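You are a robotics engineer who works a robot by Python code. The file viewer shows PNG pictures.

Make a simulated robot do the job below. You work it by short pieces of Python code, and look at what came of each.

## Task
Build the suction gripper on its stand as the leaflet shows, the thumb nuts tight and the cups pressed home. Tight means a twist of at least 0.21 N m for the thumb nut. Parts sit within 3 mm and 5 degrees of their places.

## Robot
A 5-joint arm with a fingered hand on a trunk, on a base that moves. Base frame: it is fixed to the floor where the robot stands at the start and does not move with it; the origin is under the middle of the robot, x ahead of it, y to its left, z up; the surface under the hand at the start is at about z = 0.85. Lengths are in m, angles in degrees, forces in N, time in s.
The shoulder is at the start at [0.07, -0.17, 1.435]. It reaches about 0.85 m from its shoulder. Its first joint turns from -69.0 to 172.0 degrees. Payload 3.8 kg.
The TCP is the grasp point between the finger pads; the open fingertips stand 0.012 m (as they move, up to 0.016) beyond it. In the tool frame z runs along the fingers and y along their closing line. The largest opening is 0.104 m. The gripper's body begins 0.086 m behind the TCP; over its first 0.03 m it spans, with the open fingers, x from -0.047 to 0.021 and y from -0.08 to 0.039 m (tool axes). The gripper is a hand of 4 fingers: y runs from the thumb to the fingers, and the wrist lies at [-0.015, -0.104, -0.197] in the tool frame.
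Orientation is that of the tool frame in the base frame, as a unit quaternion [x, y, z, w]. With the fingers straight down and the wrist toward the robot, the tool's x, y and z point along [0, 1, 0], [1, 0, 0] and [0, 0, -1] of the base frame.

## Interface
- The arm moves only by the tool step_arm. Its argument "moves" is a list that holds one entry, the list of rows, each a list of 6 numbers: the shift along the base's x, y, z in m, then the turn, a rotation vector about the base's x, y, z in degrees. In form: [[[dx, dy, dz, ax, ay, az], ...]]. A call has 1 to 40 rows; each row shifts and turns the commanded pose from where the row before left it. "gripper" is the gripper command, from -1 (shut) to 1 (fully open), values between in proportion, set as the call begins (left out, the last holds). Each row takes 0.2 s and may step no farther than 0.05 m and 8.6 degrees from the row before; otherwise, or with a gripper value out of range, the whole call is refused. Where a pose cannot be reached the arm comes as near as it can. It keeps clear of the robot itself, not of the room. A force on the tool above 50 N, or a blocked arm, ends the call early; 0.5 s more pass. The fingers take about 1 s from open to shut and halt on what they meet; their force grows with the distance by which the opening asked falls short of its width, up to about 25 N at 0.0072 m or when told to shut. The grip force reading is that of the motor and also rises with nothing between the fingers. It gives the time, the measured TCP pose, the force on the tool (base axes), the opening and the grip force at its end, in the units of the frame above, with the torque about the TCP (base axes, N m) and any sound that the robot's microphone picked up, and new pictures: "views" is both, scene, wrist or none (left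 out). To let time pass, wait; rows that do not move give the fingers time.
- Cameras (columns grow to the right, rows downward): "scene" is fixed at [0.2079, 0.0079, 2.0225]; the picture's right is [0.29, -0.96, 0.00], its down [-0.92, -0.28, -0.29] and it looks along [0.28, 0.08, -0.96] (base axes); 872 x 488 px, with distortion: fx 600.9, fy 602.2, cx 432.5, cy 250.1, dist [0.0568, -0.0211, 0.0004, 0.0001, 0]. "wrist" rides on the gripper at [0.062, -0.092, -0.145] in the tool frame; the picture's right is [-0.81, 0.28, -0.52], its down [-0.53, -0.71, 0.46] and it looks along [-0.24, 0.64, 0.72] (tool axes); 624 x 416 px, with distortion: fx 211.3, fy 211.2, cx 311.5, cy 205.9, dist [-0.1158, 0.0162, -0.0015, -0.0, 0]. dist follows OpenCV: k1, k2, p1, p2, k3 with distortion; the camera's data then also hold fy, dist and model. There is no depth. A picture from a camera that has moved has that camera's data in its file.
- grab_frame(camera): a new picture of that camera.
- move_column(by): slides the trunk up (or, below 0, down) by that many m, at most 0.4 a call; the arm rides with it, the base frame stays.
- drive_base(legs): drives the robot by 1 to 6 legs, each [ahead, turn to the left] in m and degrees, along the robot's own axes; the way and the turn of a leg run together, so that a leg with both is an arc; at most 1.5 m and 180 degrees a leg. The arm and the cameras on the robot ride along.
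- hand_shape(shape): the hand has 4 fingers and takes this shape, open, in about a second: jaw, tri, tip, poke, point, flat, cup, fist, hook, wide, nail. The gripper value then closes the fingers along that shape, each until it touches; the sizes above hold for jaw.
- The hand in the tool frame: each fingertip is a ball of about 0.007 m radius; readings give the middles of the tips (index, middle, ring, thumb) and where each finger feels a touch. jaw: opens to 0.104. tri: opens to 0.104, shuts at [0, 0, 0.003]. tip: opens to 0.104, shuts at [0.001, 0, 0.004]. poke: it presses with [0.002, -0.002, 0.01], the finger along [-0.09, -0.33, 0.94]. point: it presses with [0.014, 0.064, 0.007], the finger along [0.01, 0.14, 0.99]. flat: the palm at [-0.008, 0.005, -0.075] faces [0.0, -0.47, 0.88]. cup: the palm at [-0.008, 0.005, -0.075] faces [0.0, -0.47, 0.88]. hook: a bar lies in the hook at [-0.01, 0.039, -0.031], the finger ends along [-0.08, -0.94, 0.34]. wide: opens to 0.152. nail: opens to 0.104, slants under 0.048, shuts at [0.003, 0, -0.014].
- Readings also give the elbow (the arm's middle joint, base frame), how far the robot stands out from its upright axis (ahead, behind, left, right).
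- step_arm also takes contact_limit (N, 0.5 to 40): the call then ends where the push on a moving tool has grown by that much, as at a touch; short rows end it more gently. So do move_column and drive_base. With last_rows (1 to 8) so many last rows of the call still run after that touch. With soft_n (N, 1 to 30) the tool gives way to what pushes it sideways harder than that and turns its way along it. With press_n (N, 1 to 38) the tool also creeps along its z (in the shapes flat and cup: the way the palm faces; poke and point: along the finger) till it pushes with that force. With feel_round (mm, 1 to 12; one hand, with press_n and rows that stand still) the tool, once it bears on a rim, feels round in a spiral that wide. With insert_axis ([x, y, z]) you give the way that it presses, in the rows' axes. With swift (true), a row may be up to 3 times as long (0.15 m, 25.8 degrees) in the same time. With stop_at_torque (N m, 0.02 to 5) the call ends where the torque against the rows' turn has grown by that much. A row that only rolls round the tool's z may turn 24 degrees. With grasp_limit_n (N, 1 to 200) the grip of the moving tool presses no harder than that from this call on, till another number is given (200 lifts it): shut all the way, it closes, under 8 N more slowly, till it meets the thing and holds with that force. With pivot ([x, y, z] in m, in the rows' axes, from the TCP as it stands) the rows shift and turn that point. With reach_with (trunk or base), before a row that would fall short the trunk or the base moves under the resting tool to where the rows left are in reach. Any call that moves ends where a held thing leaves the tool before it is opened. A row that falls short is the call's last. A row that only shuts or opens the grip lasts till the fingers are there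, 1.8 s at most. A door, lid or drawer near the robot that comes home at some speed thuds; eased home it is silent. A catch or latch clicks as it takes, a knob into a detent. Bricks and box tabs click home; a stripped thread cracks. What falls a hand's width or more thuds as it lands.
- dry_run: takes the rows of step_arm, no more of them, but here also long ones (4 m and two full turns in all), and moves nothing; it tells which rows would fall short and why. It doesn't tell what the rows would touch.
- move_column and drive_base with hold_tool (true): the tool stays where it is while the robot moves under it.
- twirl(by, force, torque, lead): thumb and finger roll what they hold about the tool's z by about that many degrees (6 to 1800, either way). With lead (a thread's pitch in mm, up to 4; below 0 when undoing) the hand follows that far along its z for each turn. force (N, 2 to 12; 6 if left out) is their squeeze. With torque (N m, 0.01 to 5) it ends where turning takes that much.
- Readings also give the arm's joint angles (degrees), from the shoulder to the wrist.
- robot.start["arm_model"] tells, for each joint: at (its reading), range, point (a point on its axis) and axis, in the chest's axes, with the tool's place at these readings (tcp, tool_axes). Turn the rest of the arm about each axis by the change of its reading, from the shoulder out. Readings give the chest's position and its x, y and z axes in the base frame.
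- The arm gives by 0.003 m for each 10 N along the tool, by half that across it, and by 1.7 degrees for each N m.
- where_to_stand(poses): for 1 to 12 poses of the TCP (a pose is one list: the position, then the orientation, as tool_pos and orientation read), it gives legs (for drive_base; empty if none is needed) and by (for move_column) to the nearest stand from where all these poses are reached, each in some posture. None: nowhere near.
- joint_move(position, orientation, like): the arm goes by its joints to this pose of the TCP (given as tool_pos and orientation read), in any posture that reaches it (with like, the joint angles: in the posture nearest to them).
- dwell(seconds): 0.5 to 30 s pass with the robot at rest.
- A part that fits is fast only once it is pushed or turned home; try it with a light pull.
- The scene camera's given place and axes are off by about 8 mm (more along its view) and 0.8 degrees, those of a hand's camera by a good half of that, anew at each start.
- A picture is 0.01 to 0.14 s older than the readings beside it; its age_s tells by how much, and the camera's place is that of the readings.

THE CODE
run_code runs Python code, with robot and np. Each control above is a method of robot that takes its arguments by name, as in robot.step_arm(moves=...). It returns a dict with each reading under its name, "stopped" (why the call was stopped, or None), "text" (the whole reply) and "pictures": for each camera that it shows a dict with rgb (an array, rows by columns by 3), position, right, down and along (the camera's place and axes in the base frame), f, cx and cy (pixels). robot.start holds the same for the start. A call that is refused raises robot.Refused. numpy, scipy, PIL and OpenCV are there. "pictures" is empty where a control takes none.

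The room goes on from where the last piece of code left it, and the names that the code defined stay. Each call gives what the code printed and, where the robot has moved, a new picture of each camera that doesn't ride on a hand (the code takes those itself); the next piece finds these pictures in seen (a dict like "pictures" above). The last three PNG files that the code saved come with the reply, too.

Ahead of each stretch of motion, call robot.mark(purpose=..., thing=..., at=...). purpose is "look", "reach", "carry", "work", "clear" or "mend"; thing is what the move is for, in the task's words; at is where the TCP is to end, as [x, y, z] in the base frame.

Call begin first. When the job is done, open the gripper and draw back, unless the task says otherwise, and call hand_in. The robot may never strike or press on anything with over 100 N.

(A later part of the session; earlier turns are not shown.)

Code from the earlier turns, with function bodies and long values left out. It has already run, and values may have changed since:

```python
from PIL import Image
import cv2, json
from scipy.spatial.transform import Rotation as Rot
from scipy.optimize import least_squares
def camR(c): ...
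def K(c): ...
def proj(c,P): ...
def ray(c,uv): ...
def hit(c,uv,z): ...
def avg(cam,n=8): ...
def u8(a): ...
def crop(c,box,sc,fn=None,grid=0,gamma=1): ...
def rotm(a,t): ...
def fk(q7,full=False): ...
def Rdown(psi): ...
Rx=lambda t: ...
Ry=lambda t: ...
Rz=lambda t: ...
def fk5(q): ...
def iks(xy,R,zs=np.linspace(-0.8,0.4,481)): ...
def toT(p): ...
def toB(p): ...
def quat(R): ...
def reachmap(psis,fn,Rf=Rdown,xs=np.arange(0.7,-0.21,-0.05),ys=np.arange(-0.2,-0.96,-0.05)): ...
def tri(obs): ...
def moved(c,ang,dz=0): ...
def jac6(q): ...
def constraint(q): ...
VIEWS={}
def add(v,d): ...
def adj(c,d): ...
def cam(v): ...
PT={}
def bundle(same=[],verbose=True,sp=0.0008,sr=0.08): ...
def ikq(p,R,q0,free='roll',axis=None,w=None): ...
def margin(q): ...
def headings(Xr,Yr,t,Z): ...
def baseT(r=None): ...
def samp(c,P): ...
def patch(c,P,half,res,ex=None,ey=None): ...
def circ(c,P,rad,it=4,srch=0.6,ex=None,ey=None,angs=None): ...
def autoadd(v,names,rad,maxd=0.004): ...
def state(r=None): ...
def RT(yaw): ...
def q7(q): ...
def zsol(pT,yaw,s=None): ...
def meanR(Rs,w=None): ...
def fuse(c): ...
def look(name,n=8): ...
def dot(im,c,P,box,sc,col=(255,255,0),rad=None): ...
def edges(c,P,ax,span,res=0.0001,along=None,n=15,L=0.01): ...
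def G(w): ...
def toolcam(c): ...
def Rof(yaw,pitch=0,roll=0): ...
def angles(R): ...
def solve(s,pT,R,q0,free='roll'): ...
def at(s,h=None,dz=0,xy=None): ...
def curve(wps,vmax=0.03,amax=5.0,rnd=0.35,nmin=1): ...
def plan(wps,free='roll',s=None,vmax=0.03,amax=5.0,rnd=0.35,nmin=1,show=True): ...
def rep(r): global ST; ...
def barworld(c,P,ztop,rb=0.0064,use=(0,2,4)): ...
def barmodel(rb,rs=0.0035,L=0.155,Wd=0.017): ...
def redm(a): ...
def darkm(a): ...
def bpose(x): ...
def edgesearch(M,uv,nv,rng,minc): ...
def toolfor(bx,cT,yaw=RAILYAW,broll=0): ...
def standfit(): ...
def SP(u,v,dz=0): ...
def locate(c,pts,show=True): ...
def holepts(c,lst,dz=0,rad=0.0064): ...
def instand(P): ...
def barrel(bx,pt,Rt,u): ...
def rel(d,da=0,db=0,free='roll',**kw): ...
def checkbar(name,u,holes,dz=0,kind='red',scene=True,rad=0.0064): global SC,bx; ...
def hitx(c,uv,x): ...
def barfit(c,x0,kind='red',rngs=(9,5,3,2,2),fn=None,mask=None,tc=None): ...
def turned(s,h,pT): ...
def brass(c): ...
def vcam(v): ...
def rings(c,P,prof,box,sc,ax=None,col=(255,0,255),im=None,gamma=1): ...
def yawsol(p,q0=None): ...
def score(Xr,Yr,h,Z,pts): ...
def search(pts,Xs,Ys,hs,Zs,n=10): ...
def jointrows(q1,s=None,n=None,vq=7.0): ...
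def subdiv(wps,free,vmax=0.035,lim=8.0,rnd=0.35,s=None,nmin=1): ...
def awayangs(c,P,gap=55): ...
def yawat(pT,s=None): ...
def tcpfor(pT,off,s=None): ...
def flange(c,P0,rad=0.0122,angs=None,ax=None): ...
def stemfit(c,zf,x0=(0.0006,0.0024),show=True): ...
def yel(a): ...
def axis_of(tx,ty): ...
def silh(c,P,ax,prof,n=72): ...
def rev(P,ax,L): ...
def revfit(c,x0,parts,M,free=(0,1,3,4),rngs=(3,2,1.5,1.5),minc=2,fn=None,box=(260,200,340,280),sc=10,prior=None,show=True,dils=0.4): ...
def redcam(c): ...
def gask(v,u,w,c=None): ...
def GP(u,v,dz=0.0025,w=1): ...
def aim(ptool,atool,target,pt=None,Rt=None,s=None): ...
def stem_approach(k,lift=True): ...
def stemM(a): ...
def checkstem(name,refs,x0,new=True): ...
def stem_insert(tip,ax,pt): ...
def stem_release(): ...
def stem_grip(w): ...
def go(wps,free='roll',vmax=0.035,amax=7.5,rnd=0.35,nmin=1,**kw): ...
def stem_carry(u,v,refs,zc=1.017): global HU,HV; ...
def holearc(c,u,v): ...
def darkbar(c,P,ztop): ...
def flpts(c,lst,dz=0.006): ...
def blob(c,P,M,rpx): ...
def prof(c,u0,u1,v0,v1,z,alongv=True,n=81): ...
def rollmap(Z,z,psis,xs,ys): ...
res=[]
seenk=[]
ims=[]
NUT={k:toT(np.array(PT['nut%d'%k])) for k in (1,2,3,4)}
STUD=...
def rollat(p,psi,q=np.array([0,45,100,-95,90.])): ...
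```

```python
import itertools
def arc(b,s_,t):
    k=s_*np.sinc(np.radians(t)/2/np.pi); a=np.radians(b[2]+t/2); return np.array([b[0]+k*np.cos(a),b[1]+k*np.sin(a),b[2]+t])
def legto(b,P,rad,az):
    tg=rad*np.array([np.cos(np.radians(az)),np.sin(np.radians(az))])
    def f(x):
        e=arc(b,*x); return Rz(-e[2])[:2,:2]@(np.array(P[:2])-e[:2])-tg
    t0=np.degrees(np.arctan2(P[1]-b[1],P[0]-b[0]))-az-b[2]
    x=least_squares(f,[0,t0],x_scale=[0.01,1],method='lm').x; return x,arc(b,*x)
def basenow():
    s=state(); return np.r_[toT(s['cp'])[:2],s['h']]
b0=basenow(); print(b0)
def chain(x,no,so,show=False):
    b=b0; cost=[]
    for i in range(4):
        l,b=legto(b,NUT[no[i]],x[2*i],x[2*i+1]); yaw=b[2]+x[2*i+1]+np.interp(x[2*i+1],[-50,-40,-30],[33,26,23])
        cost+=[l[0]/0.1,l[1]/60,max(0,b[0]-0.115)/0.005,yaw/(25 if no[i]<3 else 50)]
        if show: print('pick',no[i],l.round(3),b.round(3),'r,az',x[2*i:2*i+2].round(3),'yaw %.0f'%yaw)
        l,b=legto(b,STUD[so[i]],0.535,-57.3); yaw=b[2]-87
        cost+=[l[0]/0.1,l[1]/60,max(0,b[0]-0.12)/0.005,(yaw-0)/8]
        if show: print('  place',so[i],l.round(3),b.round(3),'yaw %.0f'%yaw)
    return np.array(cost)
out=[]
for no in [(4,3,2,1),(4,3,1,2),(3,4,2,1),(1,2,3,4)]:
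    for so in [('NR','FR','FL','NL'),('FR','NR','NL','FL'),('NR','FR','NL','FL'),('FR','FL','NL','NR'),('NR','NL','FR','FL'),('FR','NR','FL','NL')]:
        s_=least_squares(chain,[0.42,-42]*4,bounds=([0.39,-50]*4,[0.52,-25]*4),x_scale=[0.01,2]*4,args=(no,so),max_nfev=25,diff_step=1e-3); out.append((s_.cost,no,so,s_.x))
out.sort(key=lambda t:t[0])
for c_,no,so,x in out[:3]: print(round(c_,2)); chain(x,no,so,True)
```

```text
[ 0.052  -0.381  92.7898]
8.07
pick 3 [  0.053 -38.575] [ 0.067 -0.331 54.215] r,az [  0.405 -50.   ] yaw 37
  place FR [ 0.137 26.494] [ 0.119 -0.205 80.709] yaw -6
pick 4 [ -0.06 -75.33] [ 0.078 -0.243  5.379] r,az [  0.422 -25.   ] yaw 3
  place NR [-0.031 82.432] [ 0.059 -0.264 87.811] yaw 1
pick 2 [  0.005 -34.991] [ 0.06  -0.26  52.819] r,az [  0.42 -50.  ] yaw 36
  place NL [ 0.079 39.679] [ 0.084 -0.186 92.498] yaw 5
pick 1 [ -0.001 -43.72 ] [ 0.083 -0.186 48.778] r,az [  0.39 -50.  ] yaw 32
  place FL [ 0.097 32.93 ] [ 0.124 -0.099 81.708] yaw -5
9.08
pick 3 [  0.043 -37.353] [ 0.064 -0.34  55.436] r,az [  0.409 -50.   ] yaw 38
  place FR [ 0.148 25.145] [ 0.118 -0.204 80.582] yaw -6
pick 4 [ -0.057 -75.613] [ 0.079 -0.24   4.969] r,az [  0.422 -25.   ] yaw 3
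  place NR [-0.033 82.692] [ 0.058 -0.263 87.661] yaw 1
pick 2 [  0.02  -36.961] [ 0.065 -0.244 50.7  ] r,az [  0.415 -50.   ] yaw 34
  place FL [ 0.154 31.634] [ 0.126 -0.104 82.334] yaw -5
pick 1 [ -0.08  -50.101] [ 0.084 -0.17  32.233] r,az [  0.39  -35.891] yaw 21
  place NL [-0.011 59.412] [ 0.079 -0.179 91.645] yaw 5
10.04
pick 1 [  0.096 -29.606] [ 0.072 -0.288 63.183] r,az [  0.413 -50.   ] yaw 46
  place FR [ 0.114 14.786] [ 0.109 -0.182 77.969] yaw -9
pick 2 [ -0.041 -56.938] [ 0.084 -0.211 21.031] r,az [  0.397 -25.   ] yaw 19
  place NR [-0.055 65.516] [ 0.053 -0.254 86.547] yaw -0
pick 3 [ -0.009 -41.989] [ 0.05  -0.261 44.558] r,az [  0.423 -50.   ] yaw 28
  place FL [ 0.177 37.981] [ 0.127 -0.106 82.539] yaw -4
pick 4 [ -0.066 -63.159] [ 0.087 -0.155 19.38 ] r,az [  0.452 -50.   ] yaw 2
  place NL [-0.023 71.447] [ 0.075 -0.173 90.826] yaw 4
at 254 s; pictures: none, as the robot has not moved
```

```python
def vdry(sv,wpss):
    """dry run of paths planned from a virtual stand sv (same joint angles as now)"""
    s=state(); Q=s['C']@sv['C'].T; allrows=[]; e=sv
    for wps,free,nb in wpss:
        if nb is not None:
            e=at(e,h=nb[2],xy=nb[:2]); Q=s['C']@e['C'].T
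        rows,e=subdiv(wps,free,0.045,8.4,s=e); A=np.array(rows); allrows+=np.c_[A[:,:3]@Q.T,A[:,3:]@Q.T].tolist()
        print(len(rows),'rows; end',toT(e['p']).round(3),np.round(angles(e['R']),1),e['q'].round(0))
    if len(allrows)>40:
        A=np.array(allrows); k=int(np.ceil(len(A)/40)); allrows=[]
        for i in range(0,len(A),k):
            R=np.eye(3)
            for a in A[i:i+k]: R=Rot.from_rotvec(a[3:],degrees=True).as_matrix()@R
            allrows.append(np.r_[A[i:i+k,:3].sum(0),Rot.from_matrix(R).as_rotvec(degrees=True)].tolist())
    d=robot.dry_run(moves=[allrows]); print(d['text'][:600]); return e
s=state(); l,b1_=legto(basenow(),NUT[3],0.41,-48); print(l,b1_)
sv=at(s,h=b1_[2],dz=1.484-s['cp'][2],xy=b1_[:2]); print(toT(sv['p']),angles(sv['R']))
y3=yawat([*NUT[3][:2],0.8715],sv); print(y3,yawat([*NUT[3][:2],0.90],sv))
l2,b2_=legto(b1_,STUD['FR'],0.535,-57.3); print(l2,b2_)
pre=np.r_[b1_[:2]+0.535*np.array([np.cos(np.radians(b1_[2]-57.3)),np.sin(np.radians(b1_[2]-57.3))]),1.012]
vdry(sv,[([[*NUT[3][:2],0.92,y3,0],[*NUT[3][:2],0.8715,y3,0]],'roll',None),([[*NUT[3][:2],0.91,y3-3,0],[*pre,b1_[2]-87,0]],'roll',None),([[*STUD['FR'][:2],0.965,b2_[2]-87,0]],'roll',b2_),([[*STUD['FR'][:2],0.965,b2_[2]-107,0]],'roll',None)])
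```

```text
[  0.0389 -38.7538] [ 0.0629 -0.3444 54.0359]
[ 0.7091 -0.2886  1.0318] (np.float64(-39.031260272509016), np.float64(-0.5823267684974166), np.float64(0.7221946457431585))
40.00021856954389 39.86817004268366
[ 0.1498 26.8914] [ 0.1197 -0.2073 80.9273]
13 rows; end [ 0.471 -0.301  0.871] [40.  0. -0.] [-34.  23. 101. -32.  33.]
12 rows; end [ 0.597 -0.375  1.012] [-33.    0.   -3.4] [-24.  44. 116. -96. 104.]
3 rows; end [0.61  0.007 0.965] [-6.1  0.   0.3] [-23.  39. 108. -88. 102.]
5 rows; end [0.61  0.007 0.965] [-26.1   0.   -0.2] [ -15.   35.  103. -101.  113.]
every row is in reach
fingertips at the last pose, as now bent (base frame): [[0.503, 0.106, 0.876], [0.505, 0.089, 0.877], [0.481, 0.071, 0.945], [0.46, 0.094, 0.877]]
at 254 s; pictures: scene
```

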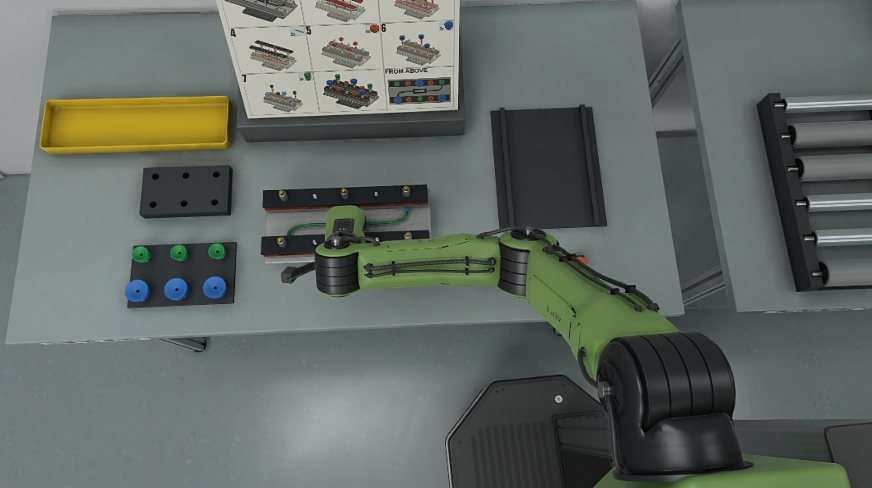

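```python
robot.mark(purpose='clear',thing='black bar',at=toB([0.521,0.066,1.03]).tolist())
r=rep(robot.step_arm(moves=[[[0]*6]],gripper=G(0.048)))
c=look('b2f',8); crop(c,(90,80,460,340),3.5,'b.png',gamma=0.7)
r=rep(robot.move_column(by=1.484-state()['cp'][2])); assert not r['stopped']
c=look('b2u',8)
robot.mark(purpose='reach',thing='thumb nut',at=toB([*NUT[3][:2],0.8715]).tolist())
r=rep(robot.hand_shape(shape='tip')); print(r['fingertips'])
l,_=legto(basenow(),NUT[3],0.41,-48)
r=rep(robot.drive_base(legs=[l.tolist()])); assert not r['stopped']
SC=avg('scene',8); crop(SC,(250,150,600,300),4,'c.png')
```

```text
t255.7 P [521.8  66.4 946.9] ypr [-0.19 -0.71  0.75] F [-0.8 -0.2 -0.1] M [-0.01 -0.02 -0.01] w 47.6 gf 0.0 h 92.8 Z 1.399  {'mean force': [0.17, 0.33, -0.09]}
t257.3 P [ 521.6   65.6 1030.3] ypr [-0.2  -0.61  0.73] F [-0.4  0.1  0.1] M [-0.02  0.03 -0.02] w 47.9 gf 0.0 h 92.8 Z 1.483  
t258.2 P [ 521.5   66.2 1032.7] ypr [-0.2  -0.6   0.68] F [-0.9 -0.3 -0.2] M [-0.03 -0.02 -0.02] w 94.2 gf 0.0 h 92.8 Z 1.484  
[[0.0019, 0.0543, 0.0033], [-0.0087, -0.0036, -0.0448], [-0.0247, -0.0074, -0.0553], [-0.0002, -0.0587, 0.002]]
t260.5 P [ 709.5 -289.2 1031.2] ypr [-39.07  -0.62   0.72] F [-0.6  0.1 -0.2] M [-0.01 -0.01 -0.04] w 97.9 gf 0.1 h 53.9 Z 1.483
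at 261 s; pictures: scene, b.png, c.png
```

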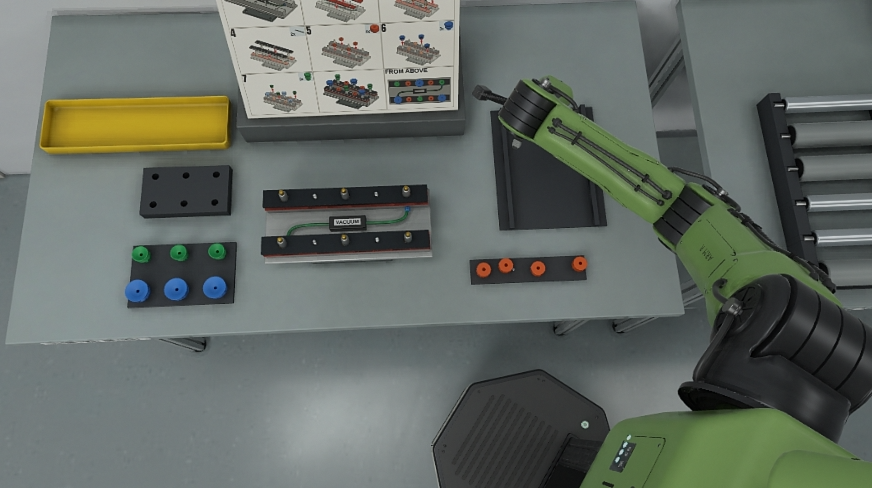

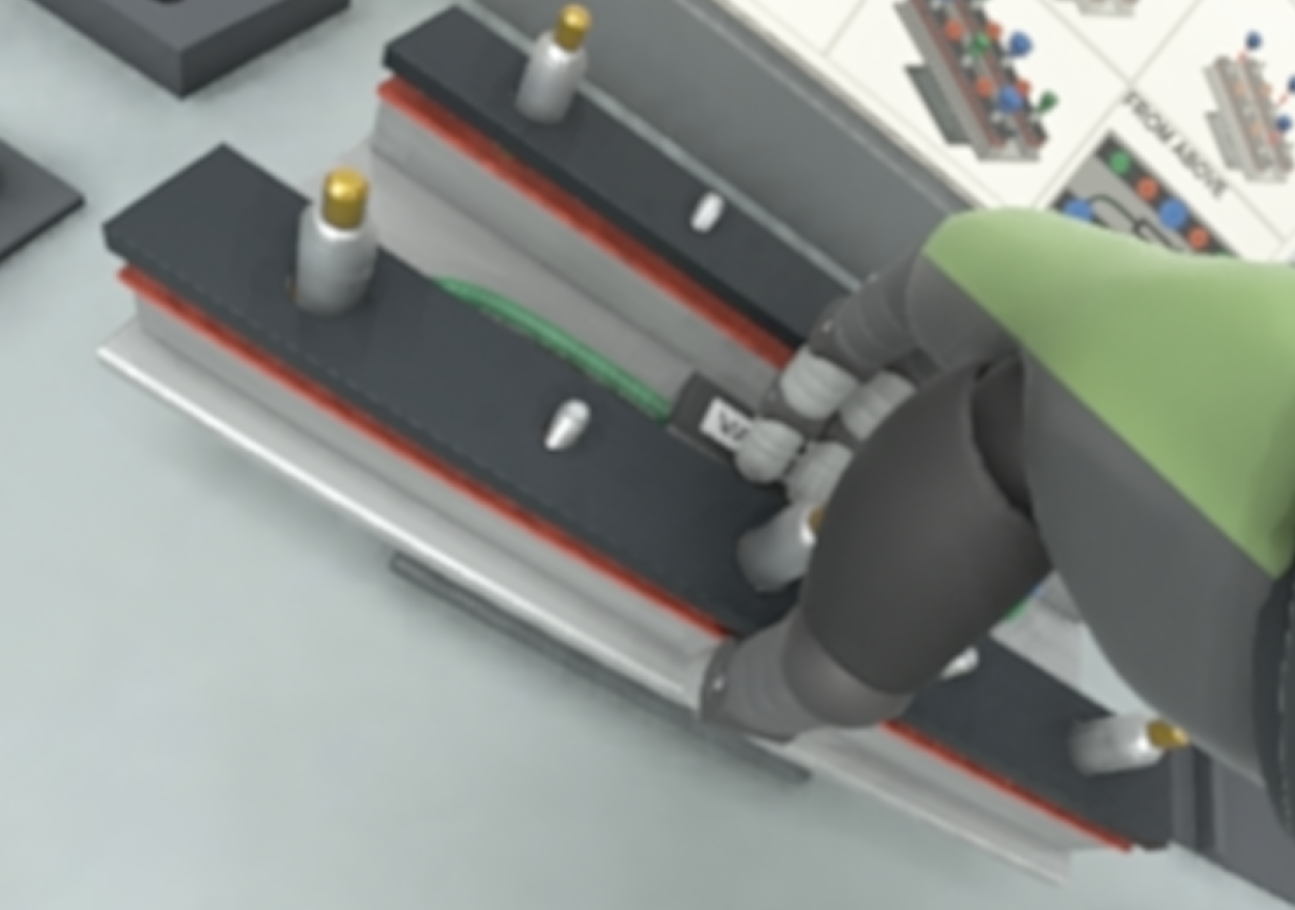

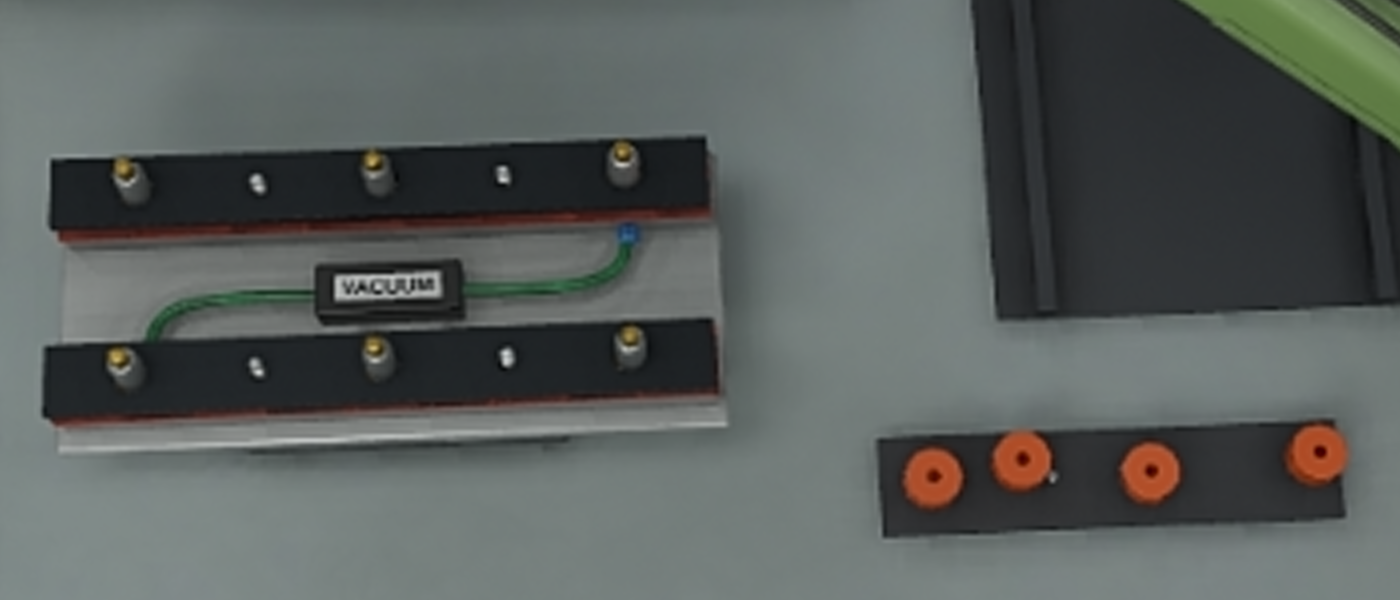

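```python
cs=cam(SC)
for k in NUT:
    P,r_,e=circ(cs,toB(NUT[k]),0.0033,srch=0.5); print(k,(toT(P)*1e3).round(1),round(r_*2e3,1),round(e,2),(NUT[k]*1e3).round(1))
y3=yawat([*NUT[3][:2],0.8715]); print(y3)
r=go([[NUT[3][0]+0.01,NUT[3][1],0.935,y3-6,0],[*NUT[3][:2],0.900,y3,0]],vmax=0.04,amax=8,gripper=G(0.046))
print(r['fingertips'])
c=look('n3h',8); cc=cam(c)
box=(230,170,370,310); im=rings(cc,toB(NUT[3]),[(3.2,0),(15,0),(15,-14)],box,8,gamma=0.8); Image.fromarray(im).save('a.png')
P,r_,e=circ(cc,toB(NUT[3]),0.0033,srch=0.5); print((toT(P)*1e3).round(1),round(r_*2e3,1),round(e,2))
Image.fromarray(u8(c['rgb'])).resize((1248,832)).save('b.png')
```

```text
1 [ 473.1 -194.3  873.9] 6.5 0.08 [ 473.3 -194.4  873.9]
2 [ 479.6 -239.   873.8] 6.5 0.18 [ 479.9 -238.9  873.8]
3 [ 470.5 -301.6  873.9] 6.2 0.1 [ 470.6 -301.3  873.9]
4 [ 476.  -385.2  874. ] 6.0 0.05 [ 476.1 -385.1  874. ]
39.93619005204503
t266.6 P [ 470.7 -302.8  900.3] ypr [39.89 -0.08 -0.03] F [ 0.1 -0.3 -0.9] M [0.01 0.03 0.01] w 46.0 gf 0.1 h 54.0 Z 1.484  
[[0.0, 0.0304, 0.0047], [-0.0085, -0.0025, -0.0473], [-0.0247, -0.0074, -0.0553], [0.0, -0.0313, 0.0032]]
[ 471.4 -302.   873.9] 5.8 0.05
at 267 s; pictures: scene, a.png, b.png
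```

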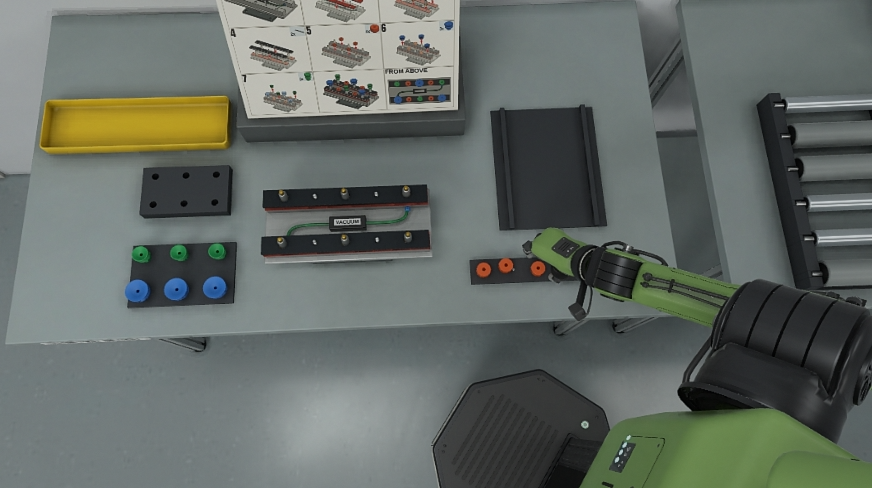

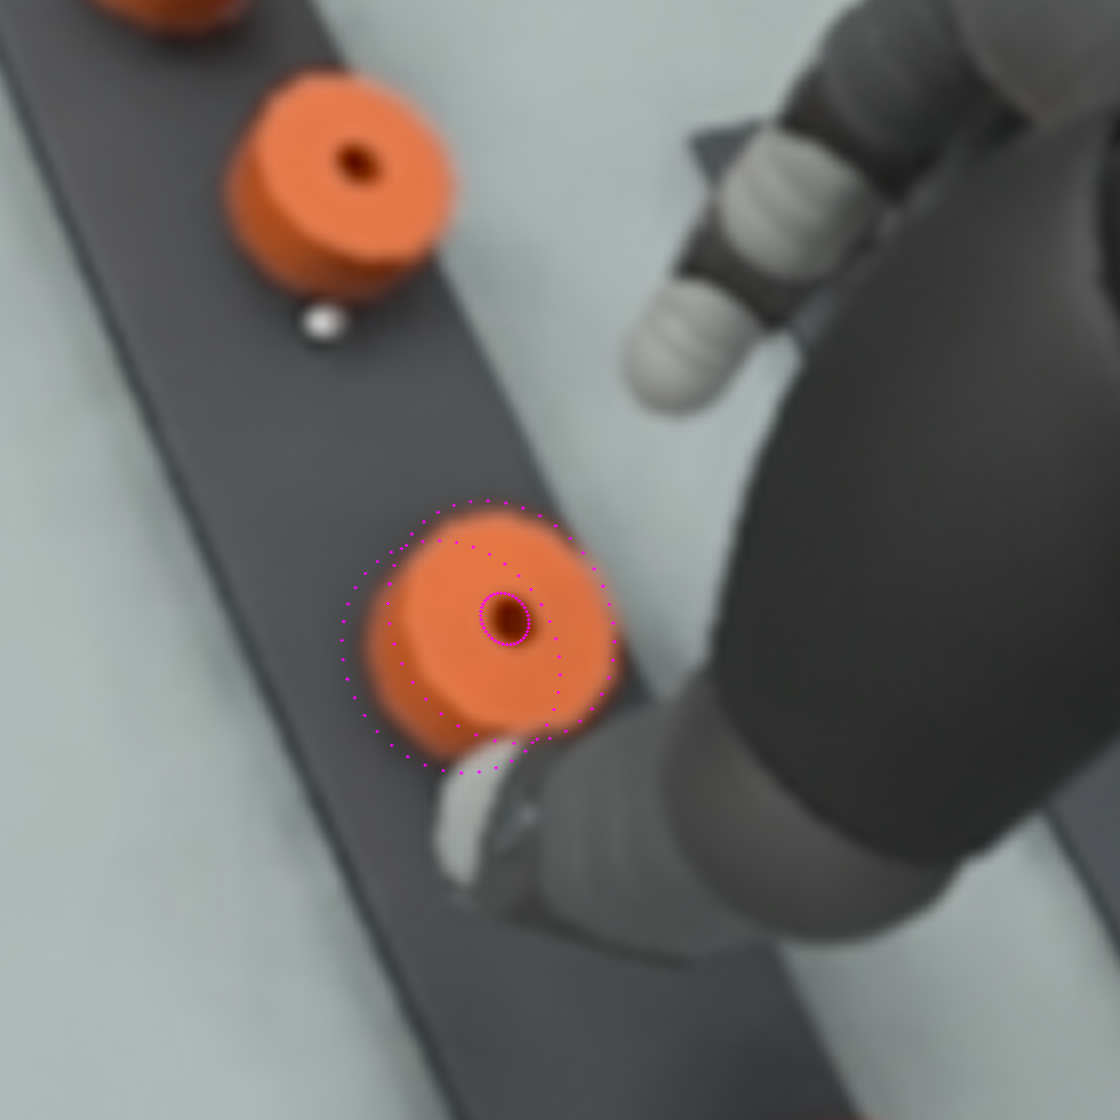

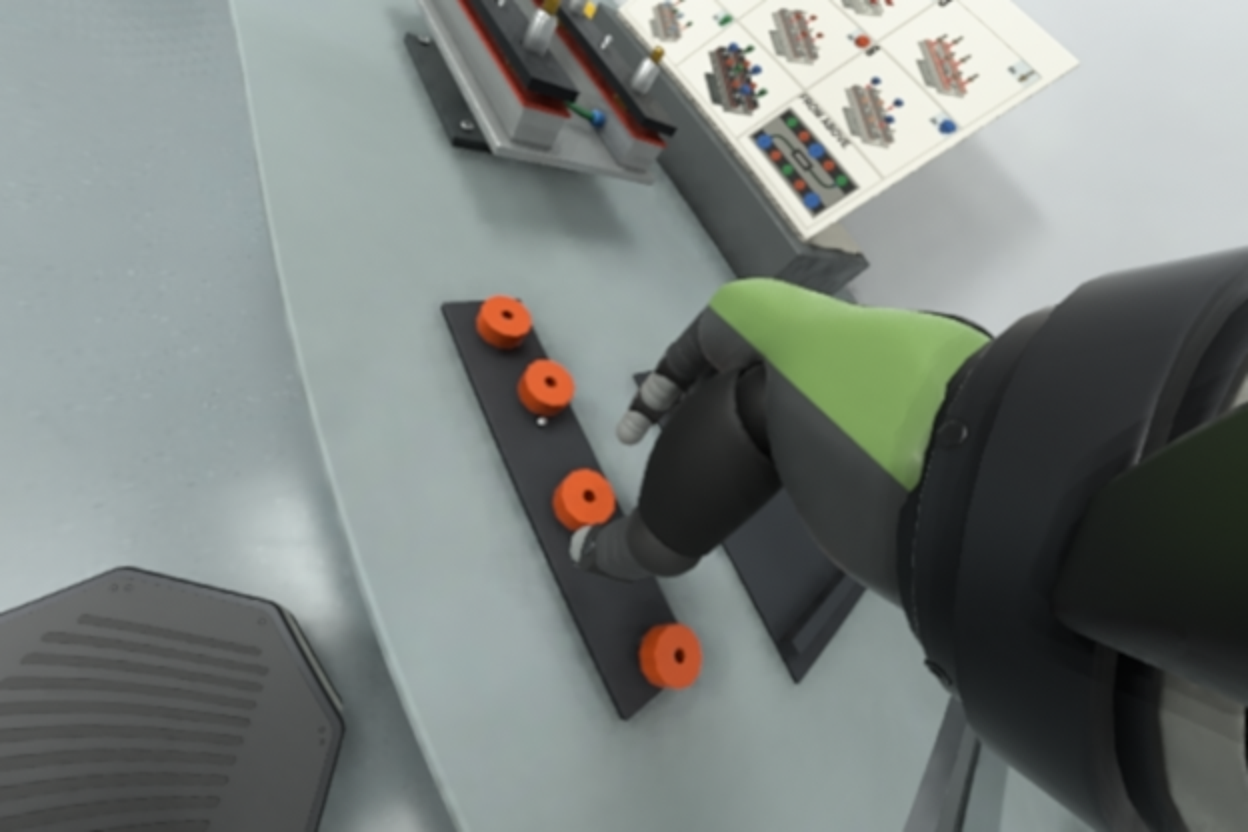

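```python
def orM(a): a=a.astype(float); return a[...,0]-a[...,2]
tc=toolcam(c)
x0=np.r_[c['tR'].T@(P-c['tp']),0,0]; print((x0*1e3).round(2))
for rad,hh in ((14,12),(13.7,12),(14,13),(14,11)):
    x,im=revfit(tc,x0,[([(rad,0),(rad,hh)],(-30,230))],orM(c['rgb']),free=(0,1),box=(265,220,320,275),sc=14,dils=0.5)
Image.fromarray(im).save('a.png')
```

```text
[ 0.05  1.15 26.44  0.    0.  ]
fit [-0.35  1.18 26.44] tilt [0. 0.] dil -0.25 n 62/62 med 0.14
fit [-0.34  1.17 26.44] tilt [0. 0.] dil 0.02 n 62/62 med 0.16
fit [-0.48  1.45 26.44] tilt [0. 0.] dil -0.44 n 63/63 med 0.18
fit [-0.25  0.9  26.44] tilt [0. 0.] dil -0.07 n 61/61 med 0.11
at 267 s; pictures: a.png
```

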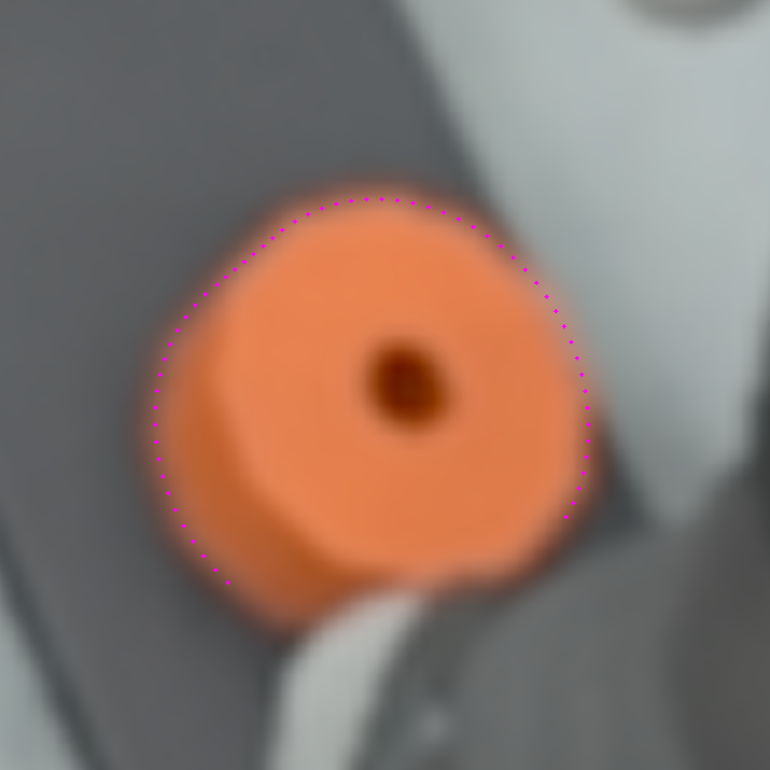

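```python
def nutgrip(c,k,zt=-0.002):
    cc=cam(c); P,r_,e=circ(cc,toB(NUT[k]),0.0031,srch=0.5); d=toT(P-c['tp']-c['tR']@np.array([0,-0.0005,zt])); print('to go',(d*1e3).round(1),round(r_*2e3,1),round(e,2))
    assert np.hypot(*d[:2])<0.005
    s=state(); tp=toT(s['p'])+d; r=go([[*tp,yawat(tp),0]],vmax=0.012,contact_limit=4); assert not r['stopped']
    r=rep(robot.step_arm(moves=[[[0]*6]],gripper=-1,grasp_limit_n=6)); print(r['fingertips']); return r
NUTP=[([(14,0),(14,12)],(-20,215))]
def nutfit(c,x0=(0,-0.0005,-0.002,0,0),fn='a.png',free=(0,1,2,3,4),sect=(-20,215)):
    tc=toolcam(c); box=(280,205,340,265)
    x,im=revfit(tc,x0,[([(14,0),(14,12)],sect)],orM(c['rgb']),free=free,box=box,sc=12,dils=0.2,prior=[0.002,0.002,0.001,4,4])
    im=rings(tc,x[:3],[(3.1,0),(14,0)],box,12,ax=axis_of(*x[3:5]),col=(0,255,0),im=im)
    if fn: Image.fromarray(np.hstack([crop(c,box,12,gamma=0.7),im])).save(fn)
    return x
r=nutgrip(c,3)
c=look('n3g',8); nx=nutfit(c)
```

```text
to go [  1.3   1.1 -28.4] 5.8 0.05
t268.3 P [ 471.7 -300.5  871.8] ypr [39.9  -0.06 -0.05] F [-0.  -0.3  0.2] M [0.04 0.02 0.03] w 46.0 gf 0.1 h 54.0 Z 1.484  
t270.0 P [ 471.8 -300.5  871.9] ypr [39.9  -0.06 -0.05] F [0.  0.7 0.4] M [0.01 0.01 0.  ] w 25.1 gf 5.6 h 54.0 Z 1.484  {'mean force': [-0.09, 0.09, 0.11], 'touch': [[0.8, 12.5, 2.6], None, None, [-0.8, -14.1, 2.3]]}
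[[0.0, 0.0168, 0.0029], [-0.0092, -0.0023, -0.0528], [-0.0248, -0.0074, -0.0594], [0.0006, -0.0197, 0.0027]]
fit [-0.98 -0.87 -1.7 ] tilt [-4.  -3.1] dil -0.18 n 50/59 med 0.08
at 270 s; pictures: scene, a.png
```

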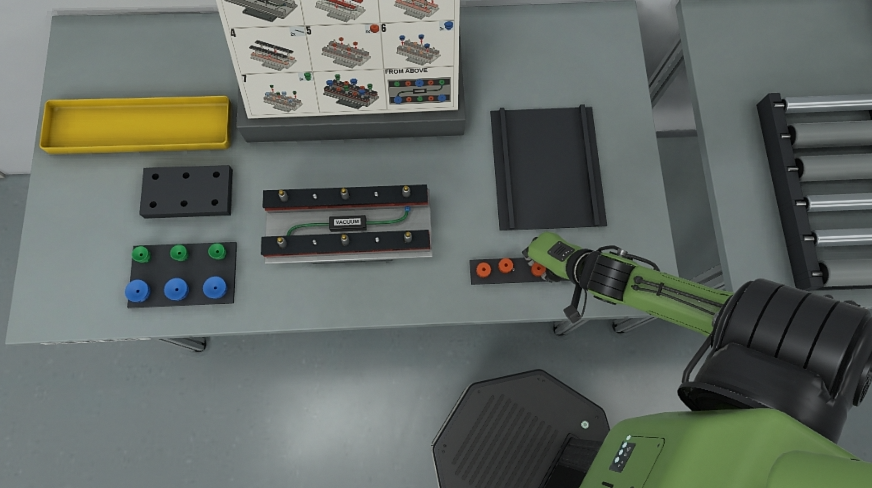

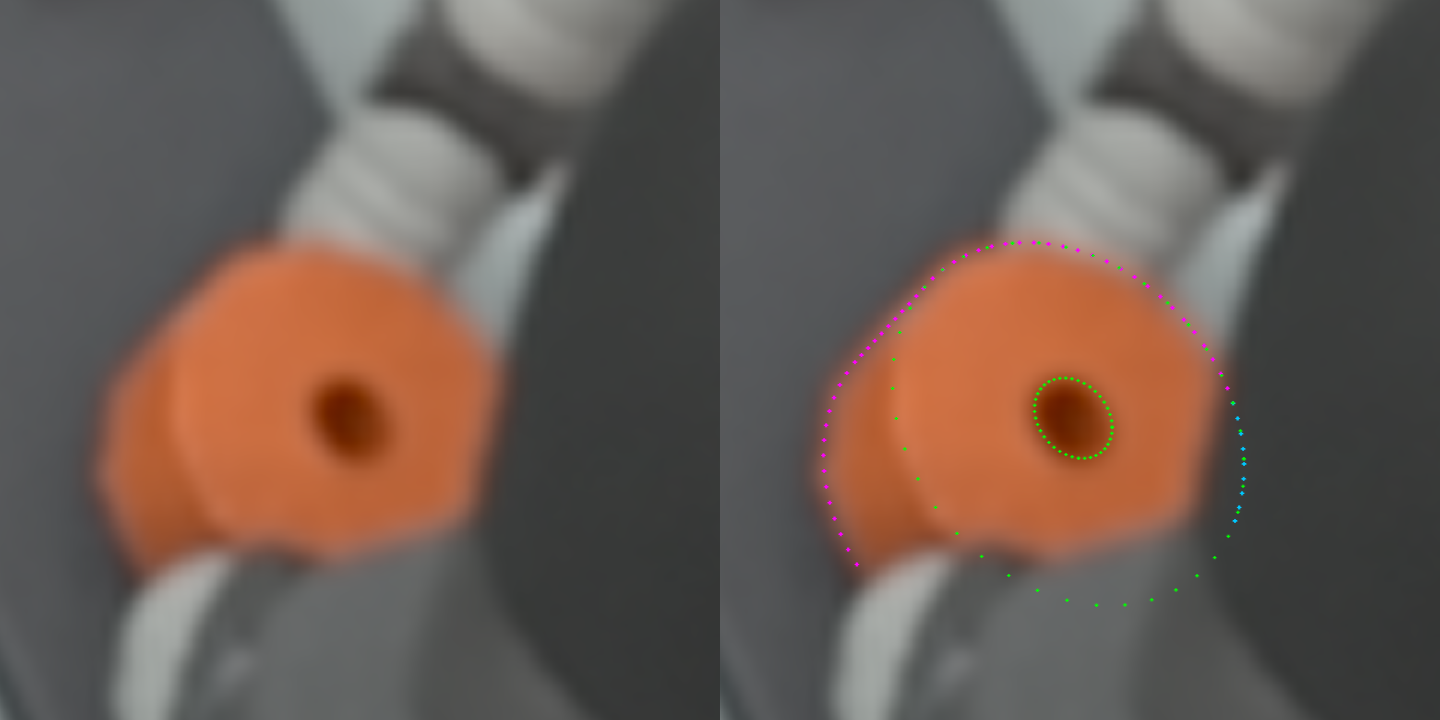

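```python
THUMBPOLY=np.array([(286,262),(289.5,252.5),(298,249),(308,249.5),(318,246.5),(321,231),(326,214),(345,200),(345,290),(286,290)],np.int32)
def nutpts(x,R_,H):
    ax=axis_of(*x[3:5]); e1=np.cross([0,1.,0],ax); e1/=np.linalg.norm(e1); e2=np.cross(ax,e1); a=np.radians(x[5]+30*np.arange(13))
    V=R_*1e-3*(np.cos(a)[:,None]*e1+np.sin(a)[:,None]*e2); return x[:3]+V, x[:3]+V+ax*H*1e-3, ax
def nutfit2(c,x0,R_=14.3,H=12.,free=(0,1,2,3,4,5),prior=(0.002,0.002,0.0006,5,5,20),fn='a.png',mask=THUMBPOLY,fitRH=False,box=(280,205,340,265),tc=None,phis=(0,10,20)):
    tc=tc or toolcam(c); rgb=c['rgb'].astype(float); Mo=orM(rgb); Mr=rgb[...,0]+rgb[...,1]; mk=np.zeros(Mo.shape,np.uint8)
    if mask is not None: cv2.fillPoly(mk,[mask],1)
    free=list(free); best=None; x0=np.array(x0,float)
    def model(x,R_,H,sel):
        T,B,ax=nutpts(x,R_,H); out=[]
        for kind,i,t in sel:
            out.append((T[i]+(T[i+1]-T[i])*t) if kind<2 else (B[i]+(B[i+1]-B[i])*t) if kind==2 else T[i]+(B[i]-T[i])*t)
        return np.array(out)
    for ph in phis:
        x=x0.copy(); x[5]+=ph; Rr,Hh=R_,H; dil=0
        for rng in (3,2,1.5,1.5):
            T,B,ax=nutpts(x,Rr,Hh); fr=[((T[i]+T[i+1])/2-x[:3])@(tc['position']-T[i])>0 for i in range(12)]; sel=[];tv=[]
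            for i in range(12):
                for t in (0.2,0.4,0.6,0.8):
                    sel.append((1 if fr[i] else 0,i,t)); tv.append(T[i+1]-T[i])
                    if fr[i]: sel.append((2,i,t)); tv.append(T[i+1]-T[i])
                if fr[i]!=fr[i-1]:
                    for t in np.linspace(0.15,0.85,6): sel.append((3,i,t)); tv.append(ax)
            P=model(x,Rr,Hh,sel); uv=proj(tc,P); d=proj(tc,P+1e-3*np.array(tv))-uv; nv=np.c_[d[:,1],-d[:,0]]; nv/=np.linalg.norm(nv,axis=1,keepdims=True)
            kd=np.array([k for k,_,_ in sel]); ctr=np.where((kd==2)[:,None],proj(tc,x[:3]+ax*Hh*1e-3),proj(tc,x[:3])); nv*=np.sign(((uv-ctr)*nv).sum(1))[:,None]
            o1,k1=edgesearch(Mo,uv,nv,rng,6); o2,k2=edgesearch(Mr,uv,nv,min(rng,2),4); off=np.where(kd==1,o2,o1); ok=np.where(kd==1,k2,k1)
            ii=uv.round().astype(int); ok&=mk[ii[:,1],ii[:,0]]==0; tg=uv+nv*off[:,None]
            Ph,rh,eh=circ(tc,x[:3],0.003,srch=0.5,ex=np.array([1.,0,0]),ey=np.array([0,1.,0])); hu=proj(tc,Ph); wh=3. if eh<0.25 else 0
            def f(y):
                xx=x.copy(); xx[free]=y[:len(free)]; r2,h2=(y[-3],y[-2]) if fitRH else (Rr,Hh)
                return np.r_[(((proj(tc,model(xx,r2,h2,sel))-tg)*nv).sum(1)+y[-1]*(kd!=1))[ok],wh*(proj(tc,xx[:3])-hu),y[-1]*1.5,((xx-x0)/np.array(prior))[free]*0.15,(y[-3:-1]-[Rr,Hh])*1e-3]
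            s=least_squares(f,np.r_[x[free],Rr,Hh,dil],x_scale=np.r_[np.array([1e-3,1e-3,1e-3,1,1,3])[free],0.5,0.5,0.5],loss='cauchy',f_scale=0.3); x[free]=s.x[:len(free)]; dil=s.x[-1]
            if fitRH: Rr,Hh=s.x[-3:-1]
        sc_=s.cost/ok.sum()
        if best is None or sc_<best[0]: best=(sc_,x.copy(),Rr,Hh,dil,ok,proj(tc,model(x,Rr,Hh,sel)),np.median(np.abs(s.fun)),eh)
    _,x,Rr,Hh,dil,ok,uv,med,eh=best
    print('nut top',(x[:3]*1e3).round(2),'tilt',x[3:5].round(1),'phi %.0f R %.2f H %.2f dil %.2f n %d med %.2f hole %.2f'%(x[5],Rr,Hh,dil,ok.sum(),med,eh),'bore end',((x[:3]+axis_of(*x[3:5])*0.020)*1e3).round(2))
    if fn:
        im=crop(c,box,12,gamma=0.7)
        for (u,v),o in zip(uv,ok): cv2.circle(im,(int((u-box[0])*192),int((v-box[1])*192)),24,(255,0,255) if o else (0,200,255),-1,cv2.LINE_AA,4)
        Image.fromarray(np.hstack([crop(c,box,12,gamma=0.7),im])).save(fn)
    return x
nutfit2(VIEWS['n3h'],[0,0.0011,0.0264,0,0,0],free=(0,1,5),fitRH=True,box=(262,220,322,280),fn='b.png',mask=np.array([(280,280),(285,264),(295,260),(305,259),(312,252),(330,252),(330,280)],np.int32))
nx=nutfit2(c,[0,-0.0008,-0.002,0,0,0],free=(0,1,5),fitRH=True)
```

```text
nut top [-0.21  1.24 26.4 ] tilt [0. 0.] phi 3 R 14.46 H 12.02 dil -0.37 n 60 med 0.12 hole 0.05 bore end [-0.21  1.24 46.4 ]
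nut top [-0.8  -1.44 -2.  ] tilt [0. 0.] phi 31 R 14.55 H 11.48 dil -0.57 n 35 med 0.14 hole 0.05 bore end [-0.8  -1.44 18.  ]
at 270 s; pictures: b.png, a.png
```

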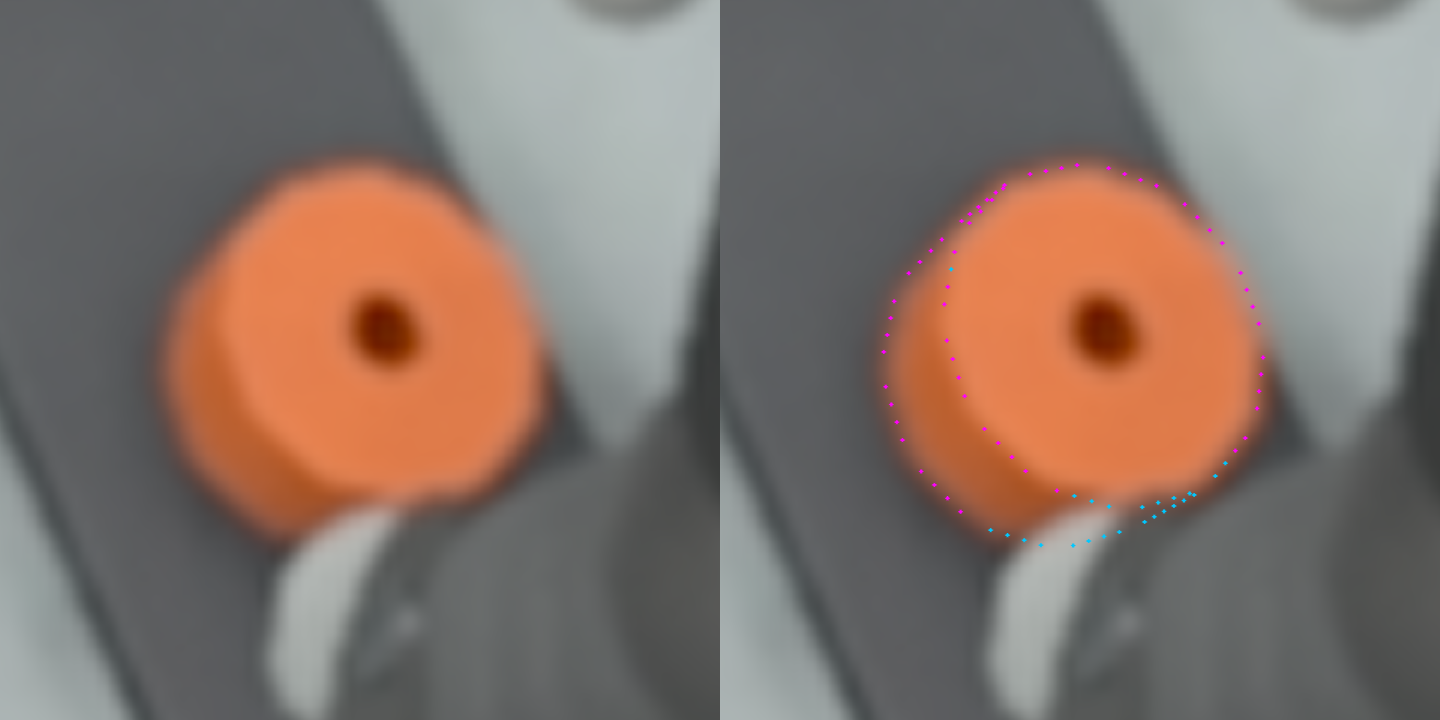

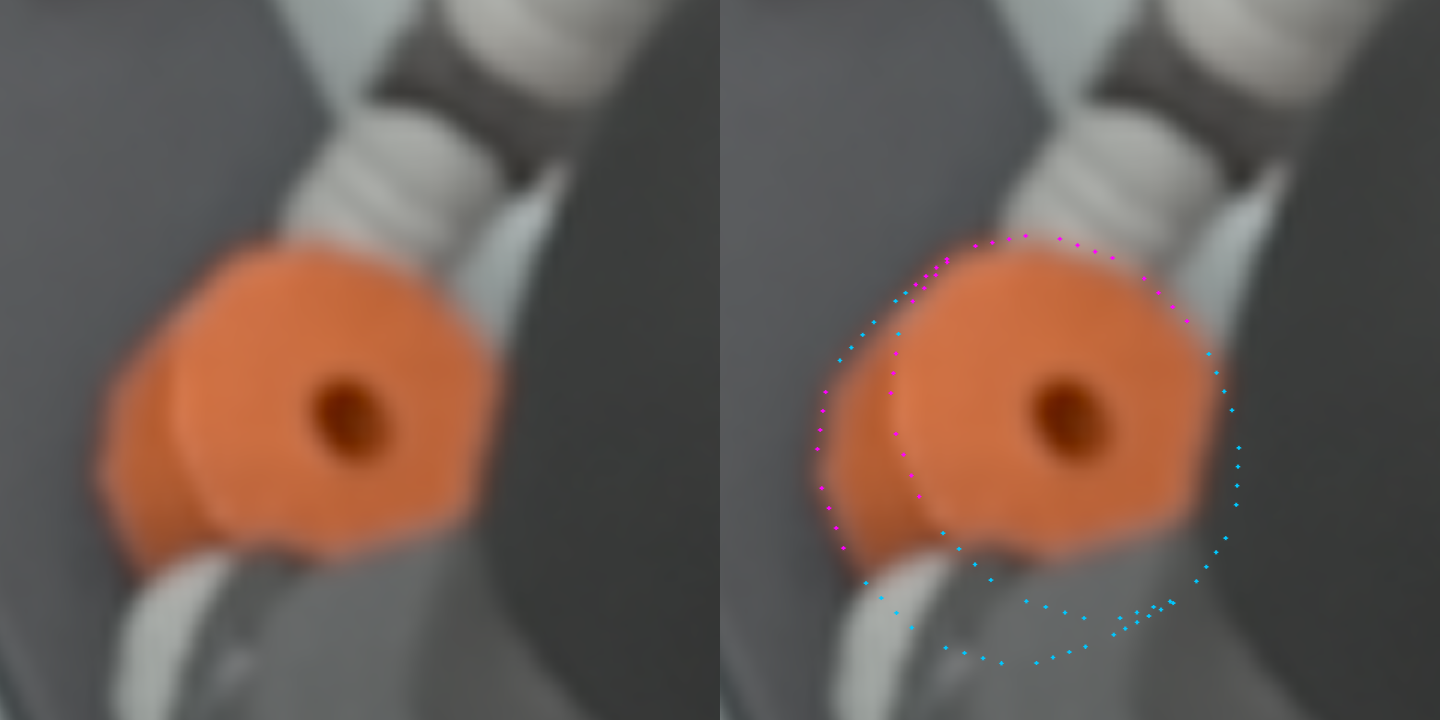

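```python
def nutcarry(sk,rad=0.535,az=-57.3,psi=-87):
    robot.mark(purpose='carry',thing='thumb nut',at=toB(STUD[sk]+[0,0,0.01]).tolist())
    s=state(); P0=toT(s['p']); y0=angles(s['R'])[0]; b=basenow()
    pre=np.r_[b[:2]+rad*np.array([np.cos(np.radians(b[2]+az)),np.sin(np.radians(b[2]+az))]),1.012]
    r=go([[P0[0],P0[1],P0[2]+0.022,y0,0]],vmax=0.012); assert not r['stopped'] and r['gripper_width']>0.022
    r=go([[P0[0]+0.01,P0[1]-0.005,0.93,y0-8,0],[*pre,b[2]+psi,0]],vmax=0.035,amax=7); assert not r['stopped'] and r['gripper_width']>0.022
    l,e=legto(basenow(),STUD[sk],rad,az); print(l,e); assert e[0]<0.13
    r=rep(robot.drive_base(legs=[l.tolist()])); assert not r['stopped'] and r['gripper_width']>0.022
    return r
r=nutcarry('FR')
c=look('n3c',8); nx=nutfit2(c,nx,R_=14.2,H=11.8)
Image.fromarray(u8(c['rgb'])).resize((1248,832)).save('b.png')
```

```text
t271.3 P [ 472.5 -302.1  894.1] ypr [39.86 -0.12 -0.07] F [-0.3  0.7 -0.4] M [-0.01 -0.01 -0.03] w 25.2 gf 6.1 h 54.0 Z 1.484  {'touch': [[1.0, 11.6, 3.0], None, None, [-1.1, -14.9, 2.5]]}
t274.2 P [ 597.  -376.3 1011.9] ypr [-32.75   0.    -3.35] F [0.2 0.6 0.1] M [ 0.02 -0.01  0.04] w 21.3 gf 6.1 h 54.0 Z 1.483  {'touch': [[1.0, 12.8, 4.5], None, None, [-1.0, -14.8, 2.8]]}
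Traceback (most recent call last):
  File "code126", line 10, in <module>
    r=nutcarry('FR')
  File "code126", line 6, in nutcarry
    r=go([[P0[0]+0.01,P0[1]-0.005,0.93,y0-8,0],[*pre,b[2]+psi,0]],vmax=0.035,amax=7); assert not r['stopped'] and r['gripper_width']>0.022
                                                                                             ^^^^^^^^^^^^^^^^^^^^^^^^^^^^^^^^^^^^^^^^^^^^^
AssertionError
at 274 s; pictures: scene
```

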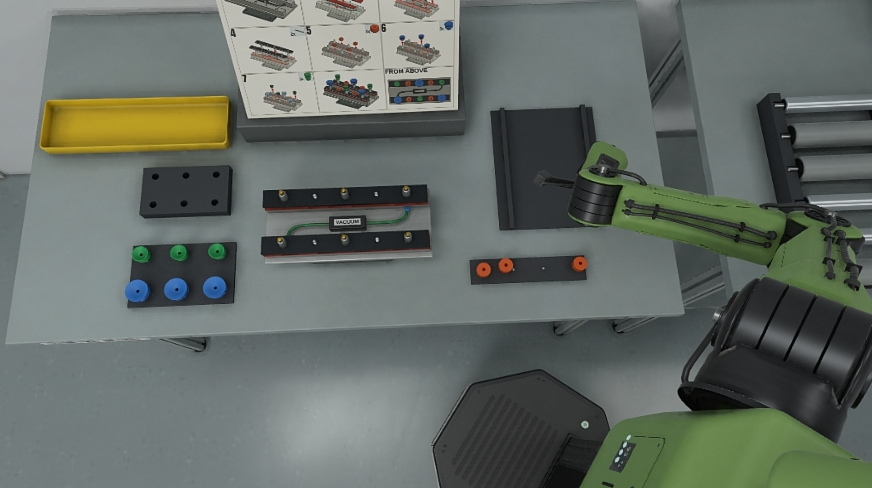

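```python
print(r['fingertips'])
c=look('n3c',8); nx=nutfit2(c,nx,R_=14.2,H=11.8)
Image.fromarray(u8(c['rgb'])).resize((1248,832)).save('b.png')
```

```text
[[0.0, 0.0168, 0.0029], [-0.0092, -0.0023, -0.0528], [-0.0248, -0.0074, -0.0594], [0.0006, -0.0197, 0.0027]]
nut top [-0.17 -1.21 -2.19] tilt [-4.3 -3. ] phi 33 R 14.20 H 11.80 dil -0.26 n 34 med 0.08 hole 0.06 bore end [-1.67 -2.26 17.73]
at 274 s; pictures: a.png, b.png
```

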